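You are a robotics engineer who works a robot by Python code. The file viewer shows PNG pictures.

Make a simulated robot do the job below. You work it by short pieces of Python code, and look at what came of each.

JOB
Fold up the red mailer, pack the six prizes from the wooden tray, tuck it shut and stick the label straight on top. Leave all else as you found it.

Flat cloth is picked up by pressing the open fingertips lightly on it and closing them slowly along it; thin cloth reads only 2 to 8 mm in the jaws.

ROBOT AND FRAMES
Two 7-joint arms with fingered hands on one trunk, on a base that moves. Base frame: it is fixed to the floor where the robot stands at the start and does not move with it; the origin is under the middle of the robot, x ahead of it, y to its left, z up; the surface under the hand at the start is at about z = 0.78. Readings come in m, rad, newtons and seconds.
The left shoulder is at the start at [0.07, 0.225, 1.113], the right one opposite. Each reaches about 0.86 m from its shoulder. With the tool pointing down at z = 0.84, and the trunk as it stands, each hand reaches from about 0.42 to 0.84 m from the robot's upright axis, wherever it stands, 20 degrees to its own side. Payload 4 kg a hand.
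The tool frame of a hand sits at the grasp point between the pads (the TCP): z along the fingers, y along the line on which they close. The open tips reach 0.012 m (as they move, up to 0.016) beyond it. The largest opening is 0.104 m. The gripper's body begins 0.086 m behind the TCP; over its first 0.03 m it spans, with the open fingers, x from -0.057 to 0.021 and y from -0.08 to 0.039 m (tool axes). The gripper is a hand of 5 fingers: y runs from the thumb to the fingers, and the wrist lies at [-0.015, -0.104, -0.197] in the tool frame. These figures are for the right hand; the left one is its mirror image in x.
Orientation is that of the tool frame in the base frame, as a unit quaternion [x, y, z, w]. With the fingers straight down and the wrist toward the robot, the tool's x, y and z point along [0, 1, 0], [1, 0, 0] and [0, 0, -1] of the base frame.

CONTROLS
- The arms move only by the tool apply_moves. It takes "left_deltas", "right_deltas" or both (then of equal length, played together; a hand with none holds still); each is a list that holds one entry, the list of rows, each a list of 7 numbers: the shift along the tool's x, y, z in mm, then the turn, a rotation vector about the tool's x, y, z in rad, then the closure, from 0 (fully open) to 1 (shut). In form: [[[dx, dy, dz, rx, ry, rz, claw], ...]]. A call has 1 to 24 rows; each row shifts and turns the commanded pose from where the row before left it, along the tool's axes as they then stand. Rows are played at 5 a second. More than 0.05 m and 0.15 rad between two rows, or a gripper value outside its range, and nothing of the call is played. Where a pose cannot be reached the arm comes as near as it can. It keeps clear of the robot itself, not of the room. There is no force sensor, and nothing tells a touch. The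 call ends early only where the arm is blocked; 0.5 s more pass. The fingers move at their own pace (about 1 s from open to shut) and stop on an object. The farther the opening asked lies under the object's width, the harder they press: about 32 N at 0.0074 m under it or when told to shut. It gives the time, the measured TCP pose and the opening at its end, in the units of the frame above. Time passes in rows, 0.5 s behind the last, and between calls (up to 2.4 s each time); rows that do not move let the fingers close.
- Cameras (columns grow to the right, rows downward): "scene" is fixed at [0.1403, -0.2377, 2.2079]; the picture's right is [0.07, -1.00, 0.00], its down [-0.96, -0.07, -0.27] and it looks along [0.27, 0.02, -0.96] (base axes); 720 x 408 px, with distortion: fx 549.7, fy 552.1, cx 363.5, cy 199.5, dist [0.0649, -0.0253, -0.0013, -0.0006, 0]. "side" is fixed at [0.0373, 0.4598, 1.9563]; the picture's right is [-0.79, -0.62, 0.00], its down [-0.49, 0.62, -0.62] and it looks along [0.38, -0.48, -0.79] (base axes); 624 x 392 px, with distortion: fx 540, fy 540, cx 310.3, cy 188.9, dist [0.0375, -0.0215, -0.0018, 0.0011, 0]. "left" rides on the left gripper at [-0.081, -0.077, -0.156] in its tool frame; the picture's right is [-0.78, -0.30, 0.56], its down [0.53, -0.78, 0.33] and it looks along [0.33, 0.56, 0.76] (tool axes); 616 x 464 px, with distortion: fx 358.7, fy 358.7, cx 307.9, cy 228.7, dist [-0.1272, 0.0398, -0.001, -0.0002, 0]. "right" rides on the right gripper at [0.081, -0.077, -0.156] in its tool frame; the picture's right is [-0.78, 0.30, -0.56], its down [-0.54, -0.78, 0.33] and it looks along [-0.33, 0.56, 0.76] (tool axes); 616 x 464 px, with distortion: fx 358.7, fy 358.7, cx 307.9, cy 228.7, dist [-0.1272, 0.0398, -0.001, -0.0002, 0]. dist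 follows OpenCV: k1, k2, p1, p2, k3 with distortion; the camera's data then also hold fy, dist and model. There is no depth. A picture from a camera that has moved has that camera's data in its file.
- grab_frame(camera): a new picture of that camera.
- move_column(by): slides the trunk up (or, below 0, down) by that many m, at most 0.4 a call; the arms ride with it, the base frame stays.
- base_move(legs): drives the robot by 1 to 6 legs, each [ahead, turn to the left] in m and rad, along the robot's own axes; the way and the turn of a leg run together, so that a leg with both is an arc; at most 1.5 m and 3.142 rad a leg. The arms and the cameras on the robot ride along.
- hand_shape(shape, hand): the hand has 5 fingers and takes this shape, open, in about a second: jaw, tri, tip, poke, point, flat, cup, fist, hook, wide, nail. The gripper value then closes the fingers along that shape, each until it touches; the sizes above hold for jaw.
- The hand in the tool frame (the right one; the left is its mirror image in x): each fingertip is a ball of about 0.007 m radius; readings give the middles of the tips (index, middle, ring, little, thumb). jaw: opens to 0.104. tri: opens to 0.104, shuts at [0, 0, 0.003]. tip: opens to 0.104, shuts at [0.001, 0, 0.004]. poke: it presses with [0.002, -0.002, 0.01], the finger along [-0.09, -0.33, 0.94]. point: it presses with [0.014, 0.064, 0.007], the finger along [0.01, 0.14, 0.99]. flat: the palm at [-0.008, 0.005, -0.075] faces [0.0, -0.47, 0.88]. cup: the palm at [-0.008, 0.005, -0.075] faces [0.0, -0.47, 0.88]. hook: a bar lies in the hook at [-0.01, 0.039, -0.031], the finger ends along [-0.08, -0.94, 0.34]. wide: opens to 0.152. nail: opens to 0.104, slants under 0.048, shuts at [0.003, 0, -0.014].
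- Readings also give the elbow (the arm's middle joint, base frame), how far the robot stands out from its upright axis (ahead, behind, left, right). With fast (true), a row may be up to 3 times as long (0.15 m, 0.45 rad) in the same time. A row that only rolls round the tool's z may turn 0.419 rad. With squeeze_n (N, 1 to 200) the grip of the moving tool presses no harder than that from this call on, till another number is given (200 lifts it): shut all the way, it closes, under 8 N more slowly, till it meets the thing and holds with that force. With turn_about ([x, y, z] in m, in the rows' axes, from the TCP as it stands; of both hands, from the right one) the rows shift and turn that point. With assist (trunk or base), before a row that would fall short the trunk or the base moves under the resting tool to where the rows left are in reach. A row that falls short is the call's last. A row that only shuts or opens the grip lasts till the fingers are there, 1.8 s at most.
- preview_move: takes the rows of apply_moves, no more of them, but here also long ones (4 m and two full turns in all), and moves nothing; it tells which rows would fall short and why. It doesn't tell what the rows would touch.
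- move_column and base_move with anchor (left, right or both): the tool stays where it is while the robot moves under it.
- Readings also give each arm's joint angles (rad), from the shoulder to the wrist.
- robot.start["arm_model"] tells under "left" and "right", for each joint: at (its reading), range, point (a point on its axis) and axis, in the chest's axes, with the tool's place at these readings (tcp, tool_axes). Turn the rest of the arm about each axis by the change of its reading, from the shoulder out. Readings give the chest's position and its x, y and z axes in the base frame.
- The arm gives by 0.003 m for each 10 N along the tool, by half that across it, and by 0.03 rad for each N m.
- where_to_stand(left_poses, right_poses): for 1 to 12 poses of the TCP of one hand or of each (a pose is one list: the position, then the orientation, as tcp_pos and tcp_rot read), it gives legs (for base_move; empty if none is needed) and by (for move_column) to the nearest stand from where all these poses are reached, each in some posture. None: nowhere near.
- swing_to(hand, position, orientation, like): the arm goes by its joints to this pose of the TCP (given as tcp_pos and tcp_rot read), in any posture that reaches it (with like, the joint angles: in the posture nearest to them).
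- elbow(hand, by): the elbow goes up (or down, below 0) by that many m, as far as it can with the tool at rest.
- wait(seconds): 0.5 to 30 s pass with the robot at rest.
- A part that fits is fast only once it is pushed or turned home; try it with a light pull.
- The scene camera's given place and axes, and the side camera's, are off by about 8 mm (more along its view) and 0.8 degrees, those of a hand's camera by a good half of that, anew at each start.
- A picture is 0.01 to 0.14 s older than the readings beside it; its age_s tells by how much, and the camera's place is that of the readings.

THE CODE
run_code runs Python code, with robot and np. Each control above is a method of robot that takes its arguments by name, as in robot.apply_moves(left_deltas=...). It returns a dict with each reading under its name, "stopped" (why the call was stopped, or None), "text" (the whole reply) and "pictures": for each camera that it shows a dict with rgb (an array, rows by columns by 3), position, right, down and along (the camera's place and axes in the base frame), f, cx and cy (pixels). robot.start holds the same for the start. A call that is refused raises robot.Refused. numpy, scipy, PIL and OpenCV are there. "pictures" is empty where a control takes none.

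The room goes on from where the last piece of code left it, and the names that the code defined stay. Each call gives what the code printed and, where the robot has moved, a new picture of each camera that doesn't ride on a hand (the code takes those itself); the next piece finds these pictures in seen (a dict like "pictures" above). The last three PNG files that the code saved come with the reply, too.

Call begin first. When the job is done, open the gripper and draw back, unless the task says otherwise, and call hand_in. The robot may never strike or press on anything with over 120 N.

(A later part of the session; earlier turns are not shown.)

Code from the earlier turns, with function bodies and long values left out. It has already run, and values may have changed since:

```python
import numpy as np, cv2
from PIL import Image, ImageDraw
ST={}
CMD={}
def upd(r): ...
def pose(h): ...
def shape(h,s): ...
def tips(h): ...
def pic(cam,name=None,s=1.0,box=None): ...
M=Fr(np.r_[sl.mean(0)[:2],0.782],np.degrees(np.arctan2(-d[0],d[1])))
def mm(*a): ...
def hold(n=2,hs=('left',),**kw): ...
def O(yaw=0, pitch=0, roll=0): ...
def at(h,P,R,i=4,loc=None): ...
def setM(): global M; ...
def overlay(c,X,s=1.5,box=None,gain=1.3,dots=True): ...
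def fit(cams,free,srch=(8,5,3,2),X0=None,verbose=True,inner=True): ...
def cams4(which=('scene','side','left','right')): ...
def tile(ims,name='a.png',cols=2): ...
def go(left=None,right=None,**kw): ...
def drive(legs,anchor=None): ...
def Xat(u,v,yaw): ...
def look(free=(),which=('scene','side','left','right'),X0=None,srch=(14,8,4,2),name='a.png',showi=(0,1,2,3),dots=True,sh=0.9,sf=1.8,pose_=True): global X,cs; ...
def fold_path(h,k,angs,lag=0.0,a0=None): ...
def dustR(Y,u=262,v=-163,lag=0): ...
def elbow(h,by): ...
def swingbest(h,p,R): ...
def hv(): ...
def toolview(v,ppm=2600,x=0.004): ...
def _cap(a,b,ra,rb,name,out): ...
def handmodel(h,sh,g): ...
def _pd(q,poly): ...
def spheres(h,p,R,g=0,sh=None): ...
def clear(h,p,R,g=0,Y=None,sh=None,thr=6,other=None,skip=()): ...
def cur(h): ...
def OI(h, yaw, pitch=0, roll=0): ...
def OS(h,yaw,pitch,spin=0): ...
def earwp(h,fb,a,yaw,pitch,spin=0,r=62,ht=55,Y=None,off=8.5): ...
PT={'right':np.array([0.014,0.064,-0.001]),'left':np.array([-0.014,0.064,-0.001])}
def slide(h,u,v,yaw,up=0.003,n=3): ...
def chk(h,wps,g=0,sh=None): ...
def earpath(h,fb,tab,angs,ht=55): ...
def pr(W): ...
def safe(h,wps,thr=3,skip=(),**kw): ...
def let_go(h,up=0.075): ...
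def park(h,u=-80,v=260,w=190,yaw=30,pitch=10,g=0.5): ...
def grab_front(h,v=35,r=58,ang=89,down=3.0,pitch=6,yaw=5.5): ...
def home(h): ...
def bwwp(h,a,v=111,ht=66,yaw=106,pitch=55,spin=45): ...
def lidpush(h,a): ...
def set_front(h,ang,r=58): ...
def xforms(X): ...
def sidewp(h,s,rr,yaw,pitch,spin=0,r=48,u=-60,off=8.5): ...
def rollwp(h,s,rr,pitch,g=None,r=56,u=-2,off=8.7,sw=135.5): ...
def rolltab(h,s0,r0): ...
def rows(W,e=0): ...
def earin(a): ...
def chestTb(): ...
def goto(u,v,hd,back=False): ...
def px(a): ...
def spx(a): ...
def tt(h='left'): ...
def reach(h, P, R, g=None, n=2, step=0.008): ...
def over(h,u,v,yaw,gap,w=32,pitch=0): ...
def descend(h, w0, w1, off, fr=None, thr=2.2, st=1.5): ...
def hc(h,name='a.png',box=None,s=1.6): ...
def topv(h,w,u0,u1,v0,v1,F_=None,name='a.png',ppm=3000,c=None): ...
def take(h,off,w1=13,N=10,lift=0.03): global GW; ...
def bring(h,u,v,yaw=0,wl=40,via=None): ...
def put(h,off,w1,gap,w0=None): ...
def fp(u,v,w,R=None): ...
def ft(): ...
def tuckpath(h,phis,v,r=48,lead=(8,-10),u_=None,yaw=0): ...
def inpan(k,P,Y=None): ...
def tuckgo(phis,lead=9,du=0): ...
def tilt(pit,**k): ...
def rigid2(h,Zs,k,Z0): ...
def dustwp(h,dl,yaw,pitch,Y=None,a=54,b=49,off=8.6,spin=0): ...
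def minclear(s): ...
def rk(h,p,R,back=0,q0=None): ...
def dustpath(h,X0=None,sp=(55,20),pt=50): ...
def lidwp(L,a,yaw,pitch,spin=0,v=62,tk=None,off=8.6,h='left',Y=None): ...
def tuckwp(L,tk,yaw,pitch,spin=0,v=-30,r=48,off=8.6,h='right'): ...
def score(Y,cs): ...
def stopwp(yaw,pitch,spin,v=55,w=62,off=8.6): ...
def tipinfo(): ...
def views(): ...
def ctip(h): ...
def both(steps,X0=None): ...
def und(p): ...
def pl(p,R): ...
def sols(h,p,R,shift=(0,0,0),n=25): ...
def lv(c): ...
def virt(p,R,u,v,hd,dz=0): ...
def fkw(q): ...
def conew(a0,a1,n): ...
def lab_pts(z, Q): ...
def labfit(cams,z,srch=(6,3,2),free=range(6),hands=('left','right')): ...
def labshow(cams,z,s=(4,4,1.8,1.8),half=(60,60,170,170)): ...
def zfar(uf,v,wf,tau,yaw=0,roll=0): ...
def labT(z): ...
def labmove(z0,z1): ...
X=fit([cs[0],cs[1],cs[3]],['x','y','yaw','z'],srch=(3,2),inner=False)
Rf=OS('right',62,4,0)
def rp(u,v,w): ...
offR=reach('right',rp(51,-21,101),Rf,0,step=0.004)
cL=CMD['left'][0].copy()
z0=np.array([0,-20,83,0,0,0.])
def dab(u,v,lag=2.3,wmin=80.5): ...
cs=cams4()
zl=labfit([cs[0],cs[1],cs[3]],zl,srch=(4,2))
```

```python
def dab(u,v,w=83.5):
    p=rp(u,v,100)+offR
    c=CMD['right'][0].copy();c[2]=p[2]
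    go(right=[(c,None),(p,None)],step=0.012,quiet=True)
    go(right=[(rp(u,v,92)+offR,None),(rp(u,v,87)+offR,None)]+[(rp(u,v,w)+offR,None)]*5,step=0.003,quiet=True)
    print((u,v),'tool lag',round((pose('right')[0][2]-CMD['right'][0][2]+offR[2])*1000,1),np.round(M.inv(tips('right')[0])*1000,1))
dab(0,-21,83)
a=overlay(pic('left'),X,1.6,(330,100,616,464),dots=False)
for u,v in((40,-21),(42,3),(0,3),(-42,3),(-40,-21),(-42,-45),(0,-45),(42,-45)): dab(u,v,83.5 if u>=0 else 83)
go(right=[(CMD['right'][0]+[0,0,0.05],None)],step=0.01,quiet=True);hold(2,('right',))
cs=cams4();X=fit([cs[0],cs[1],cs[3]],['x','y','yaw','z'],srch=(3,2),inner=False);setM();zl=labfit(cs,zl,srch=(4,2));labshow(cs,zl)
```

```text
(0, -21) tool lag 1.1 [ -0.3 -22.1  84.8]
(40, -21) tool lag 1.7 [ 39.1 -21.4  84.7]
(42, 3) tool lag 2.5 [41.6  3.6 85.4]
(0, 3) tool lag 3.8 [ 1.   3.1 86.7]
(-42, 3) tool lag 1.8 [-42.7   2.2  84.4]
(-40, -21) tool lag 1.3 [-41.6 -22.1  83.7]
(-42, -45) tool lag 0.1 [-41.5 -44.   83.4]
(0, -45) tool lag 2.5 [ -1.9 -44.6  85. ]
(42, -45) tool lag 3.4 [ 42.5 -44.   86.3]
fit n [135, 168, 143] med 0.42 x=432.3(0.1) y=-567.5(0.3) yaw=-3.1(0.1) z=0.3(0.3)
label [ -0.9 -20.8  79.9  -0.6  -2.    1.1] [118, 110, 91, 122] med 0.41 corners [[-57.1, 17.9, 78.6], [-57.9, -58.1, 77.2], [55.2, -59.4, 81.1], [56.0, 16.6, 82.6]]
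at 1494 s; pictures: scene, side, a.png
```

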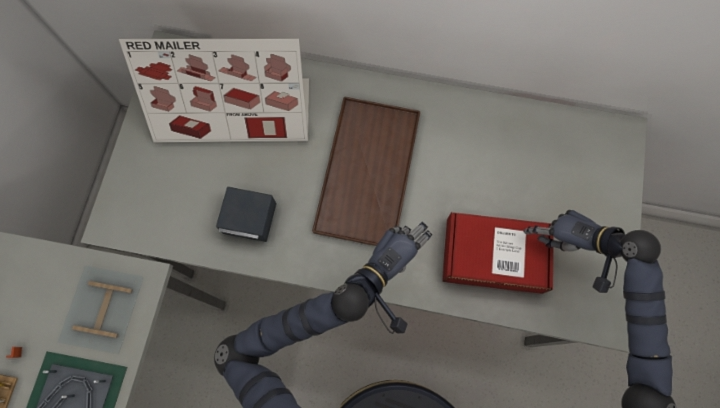

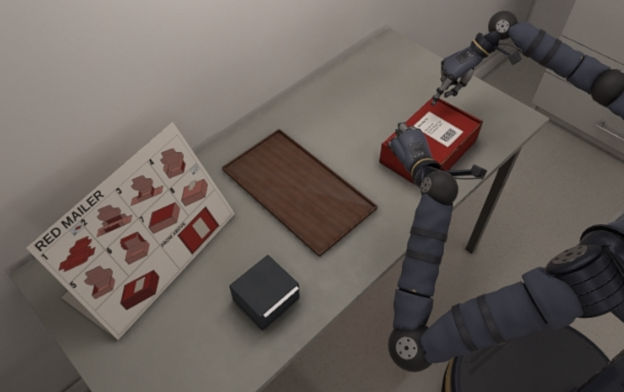

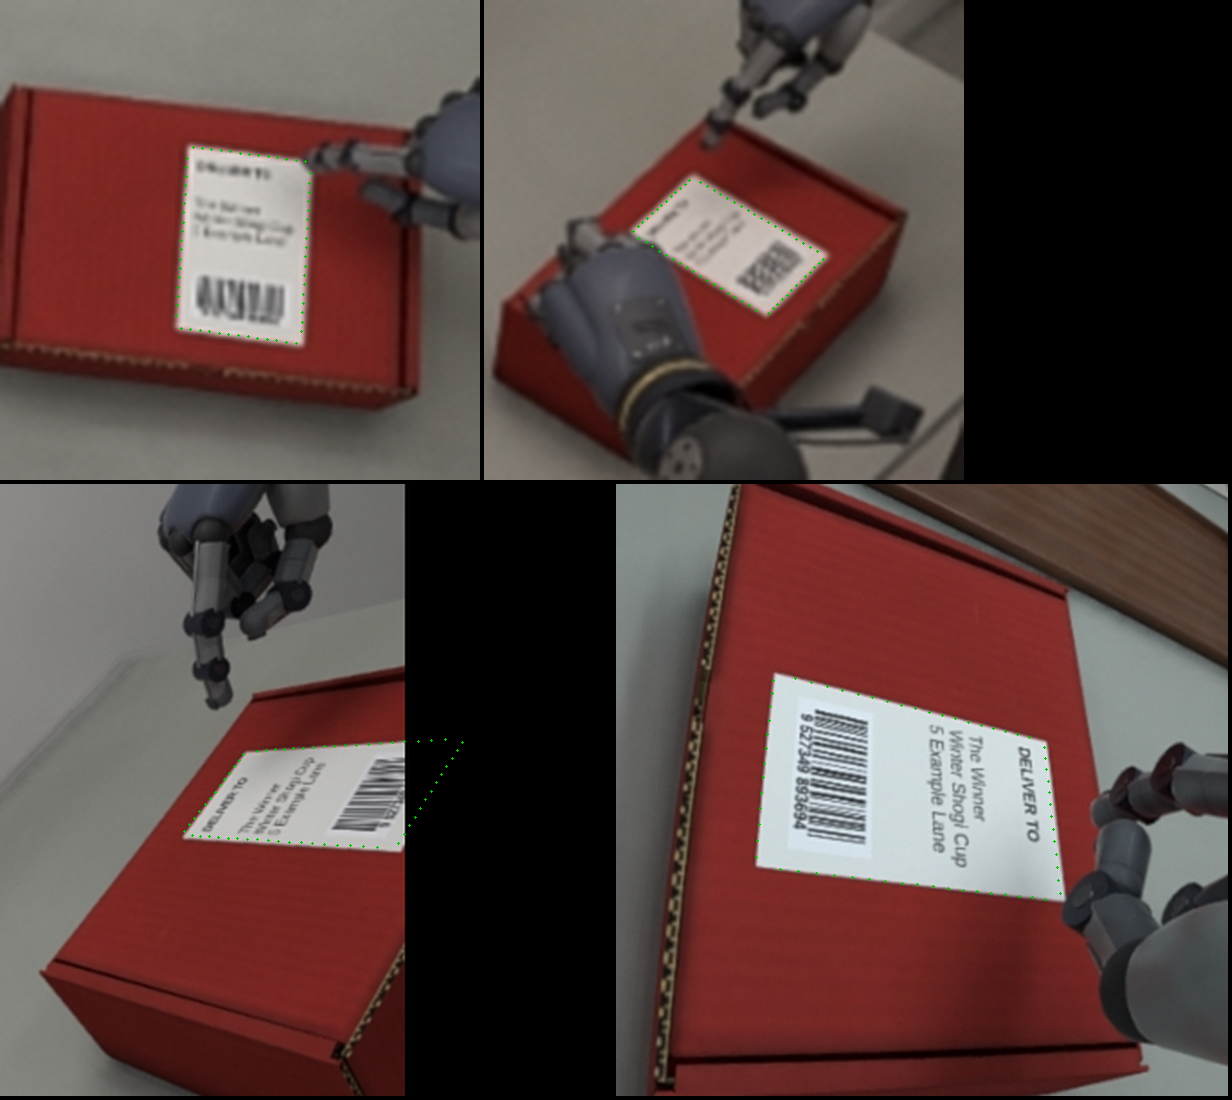

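```python
cref=CMD['right'][0].copy();c_before=pic('right');l_before=pic('left')
go(right=[(rp(35,-28,102)+offR,None),(rp(35,-28,92)+offR,None)],step=0.008,quiet=True)
go(right=[(rp(35,-28,85.8)+offR,None)]*3,step=0.003,quiet=True);print(np.round(M.inv(tips('right')[0])*1000,1))
go(right=[(rp(35,-20,85.8)+offR,None)]*3,step=0.002,quiet=True);print(np.round(M.inv(tips('right')[0])*1000,1))
go(right=[(rp(35,-20,100)+offR,None),(cref,None)],step=0.008,quiet=True);hold(3,('right',))
cs=cams4();X=fit([cs[0],cs[1],cs[3]],['x','y','yaw','z'],srch=(6,3,2),inner=False);setM();zl2=labfit(cs,zl,srch=(6,4,2))
def cr(c,b,s): return np.array(Image.fromarray(np.clip(c['rgb']*1.3,0,255).astype(np.uint8)).crop(b).resize((int((b[2]-b[0])*s),int((b[3]-b[1])*s)),Image.LANCZOS))
tile([cr(l_before,(380,100,616,464),2),cr(cs[2],(380,100,616,464),2)])
```

```text
[ 34.8 -27.5  84.9]
[ 35.6 -19.7  85.4]
fit n [125, 167, 146] med 0.44 x=432.3(0.1) y=-567.9(0.3) yaw=-3.2(0.1) z=-0.4(0.2)
label [ -0.9 -20.8  79.2  -0.7  -2.4   0.8] [117, 111, 90, 121] med 0.38 corners [[-57.0, 17.8, 77.4], [-57.9, -58.2, 76.3], [55.2, -59.5, 81.0], [56.1, 16.5, 82.1]]
at 1501 s; pictures: scene, side, a.png
```

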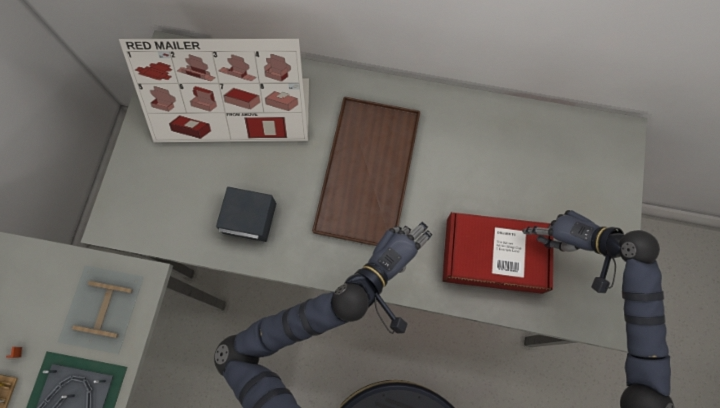

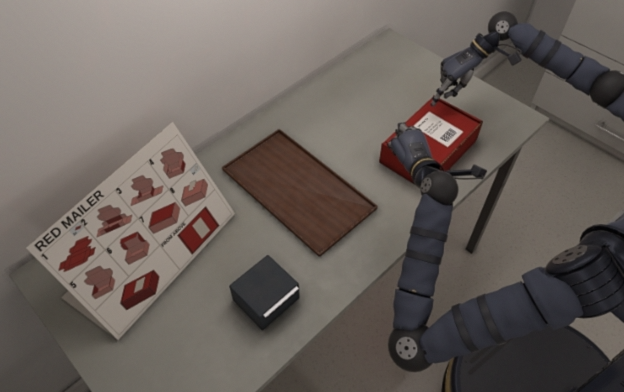

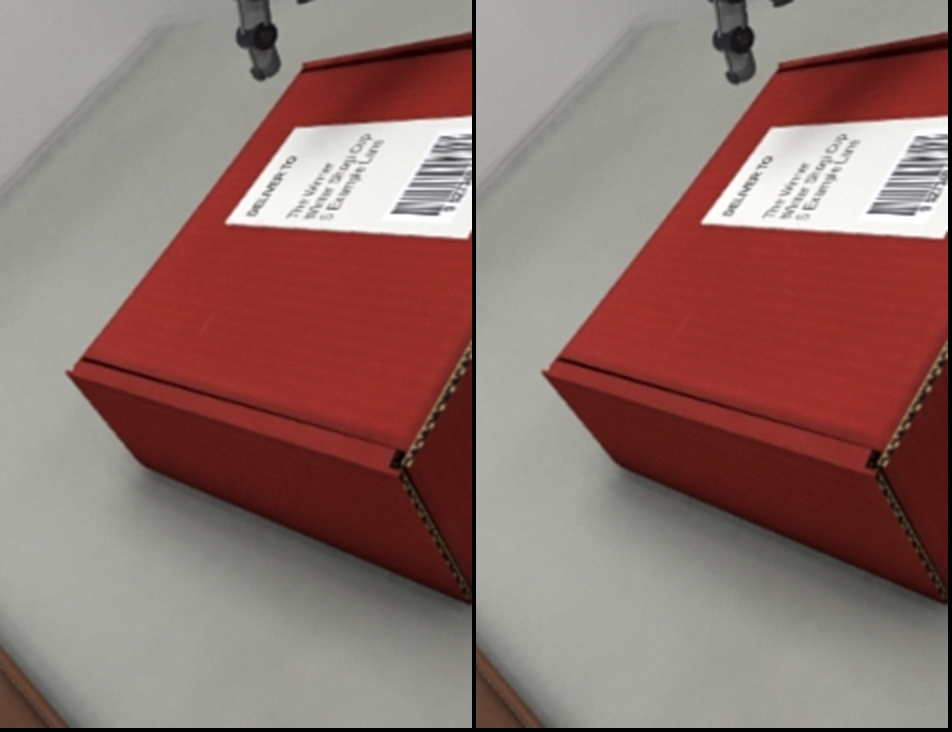

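```python
safe('right',[(CMD['right'][0]+[0,0,0.06],None),(mm(-60,-280,240),OS('right',40,25,0),0)])
shape('right','jaw')
go(left=[(mm(-90,330,250),OI('left',30,35),0)],quiet=True)
shape('left','jaw')
go(left=[(None,None,0.0)]*2,right=[(None,None,0.0)]*2,quiet=True)
drive([[-0.12,0.0]])
upd(robot.wait(seconds=10))
a=pic('scene');b=pic('side');s0=robot.start['pictures']
def up(im,box,s): return np.array(Image.fromarray(np.clip(im*1.2,0,255).astype(np.uint8)).crop(box).resize((int((box[2]-box[0])*s),int((box[3]-box[1])*s)),Image.LANCZOS))
tile([up(s0['scene']['rgb'],(0,20,680,400),1.2),up(a['rgb'],(0,20,680,400),1.2),up(a['rgb'],(425,195,575,310),4.5),up(b['rgb'],(360,85,500,200),4.5)])
print(ST['left_finger_gap'],ST['right_finger_gap'])
```

```text
right jaw [[0.0054, 0.0578, 0.0035], [-0.0108, 0.0547, 0.0039], [-0.0273, 0.0534, 0.001], [-0.0432, 0.0475, -0.0144], [0.0022, -0.0552, 0.0033]] 0.0976
left jaw [[-0.006, 0.0585, 0.0034], [0.0115, 0.0595, 0.0035], [0.0272, 0.0501, 0.0019], [0.0441, 0.0452, -0.0145], [-0.0002, -0.0606, 0.002]] 0.1037
base None [-0.2858, -0.3542, -0.254] [-572.  488.  335.] -7.2
0.1037 0.097
at 1519 s; pictures: scene, side, a.png
```

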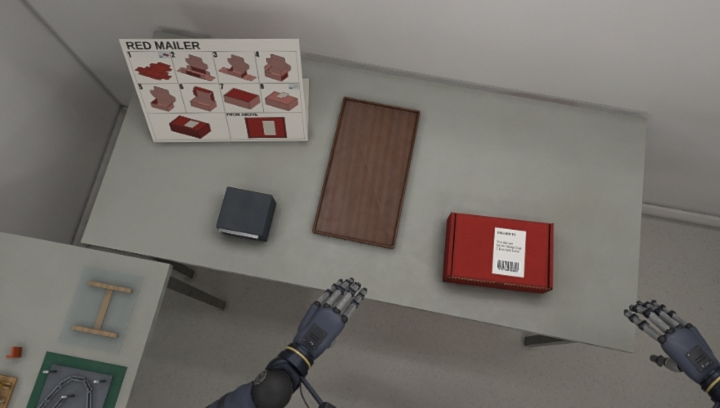

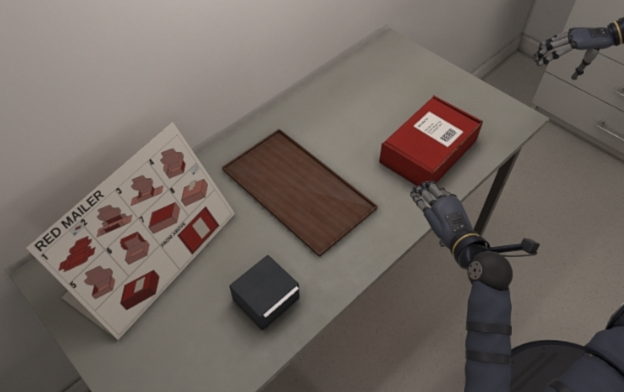

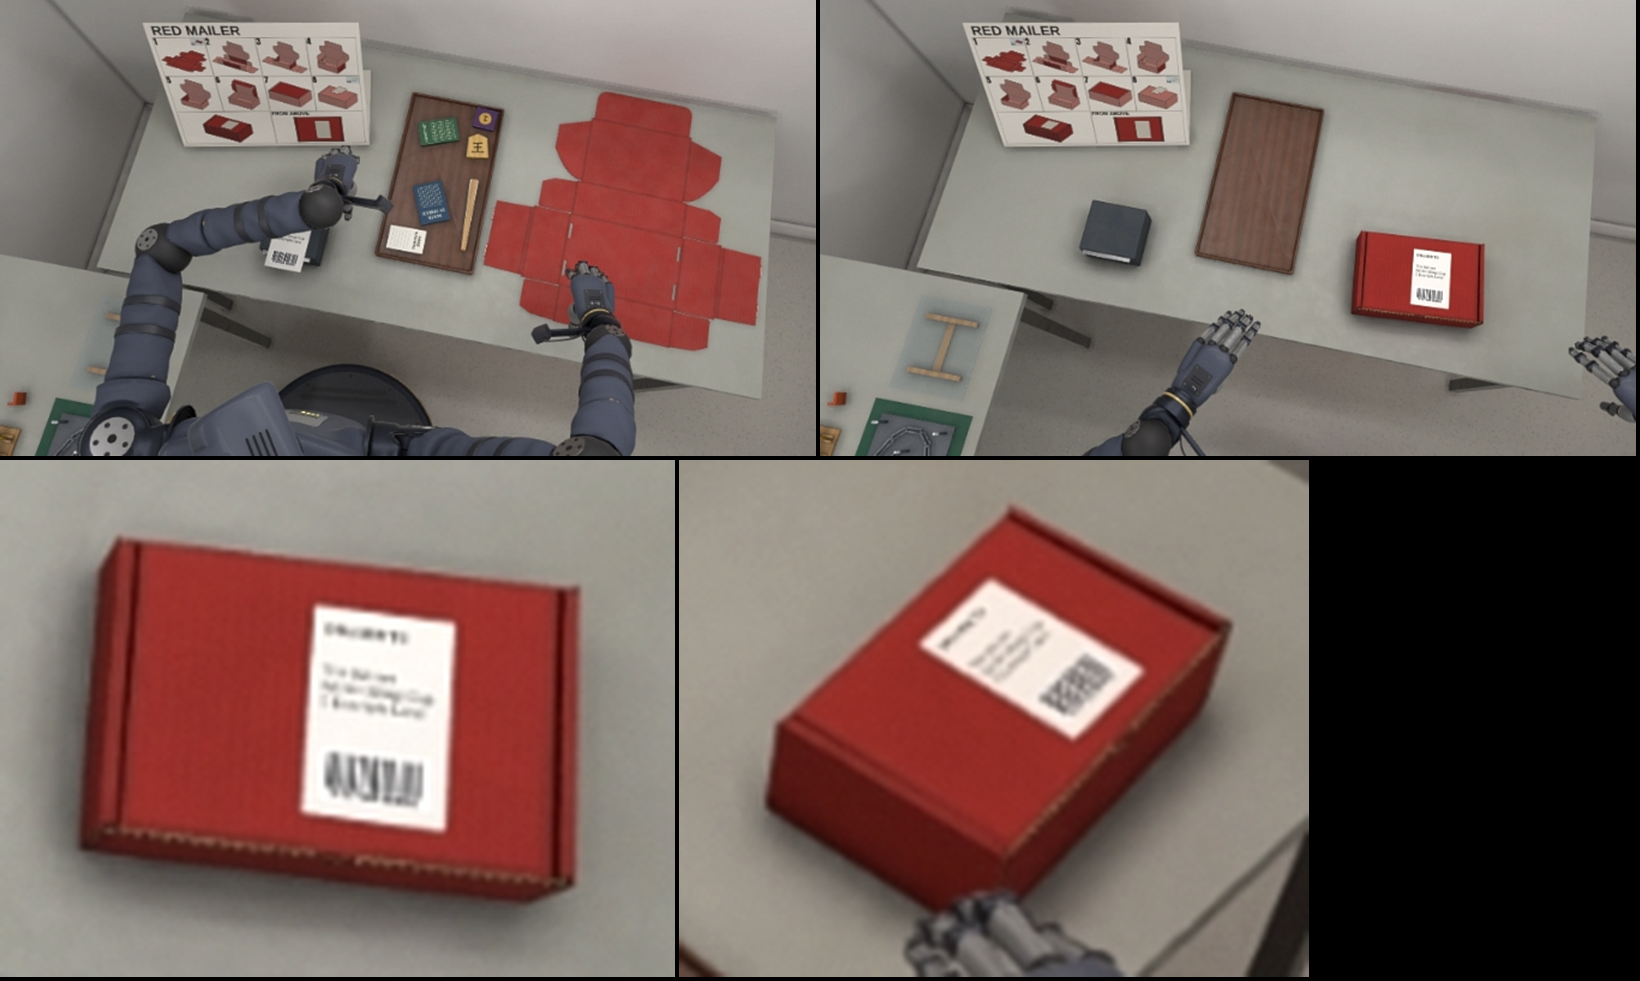

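Request:
hand_in()

```text
Handed in.
```

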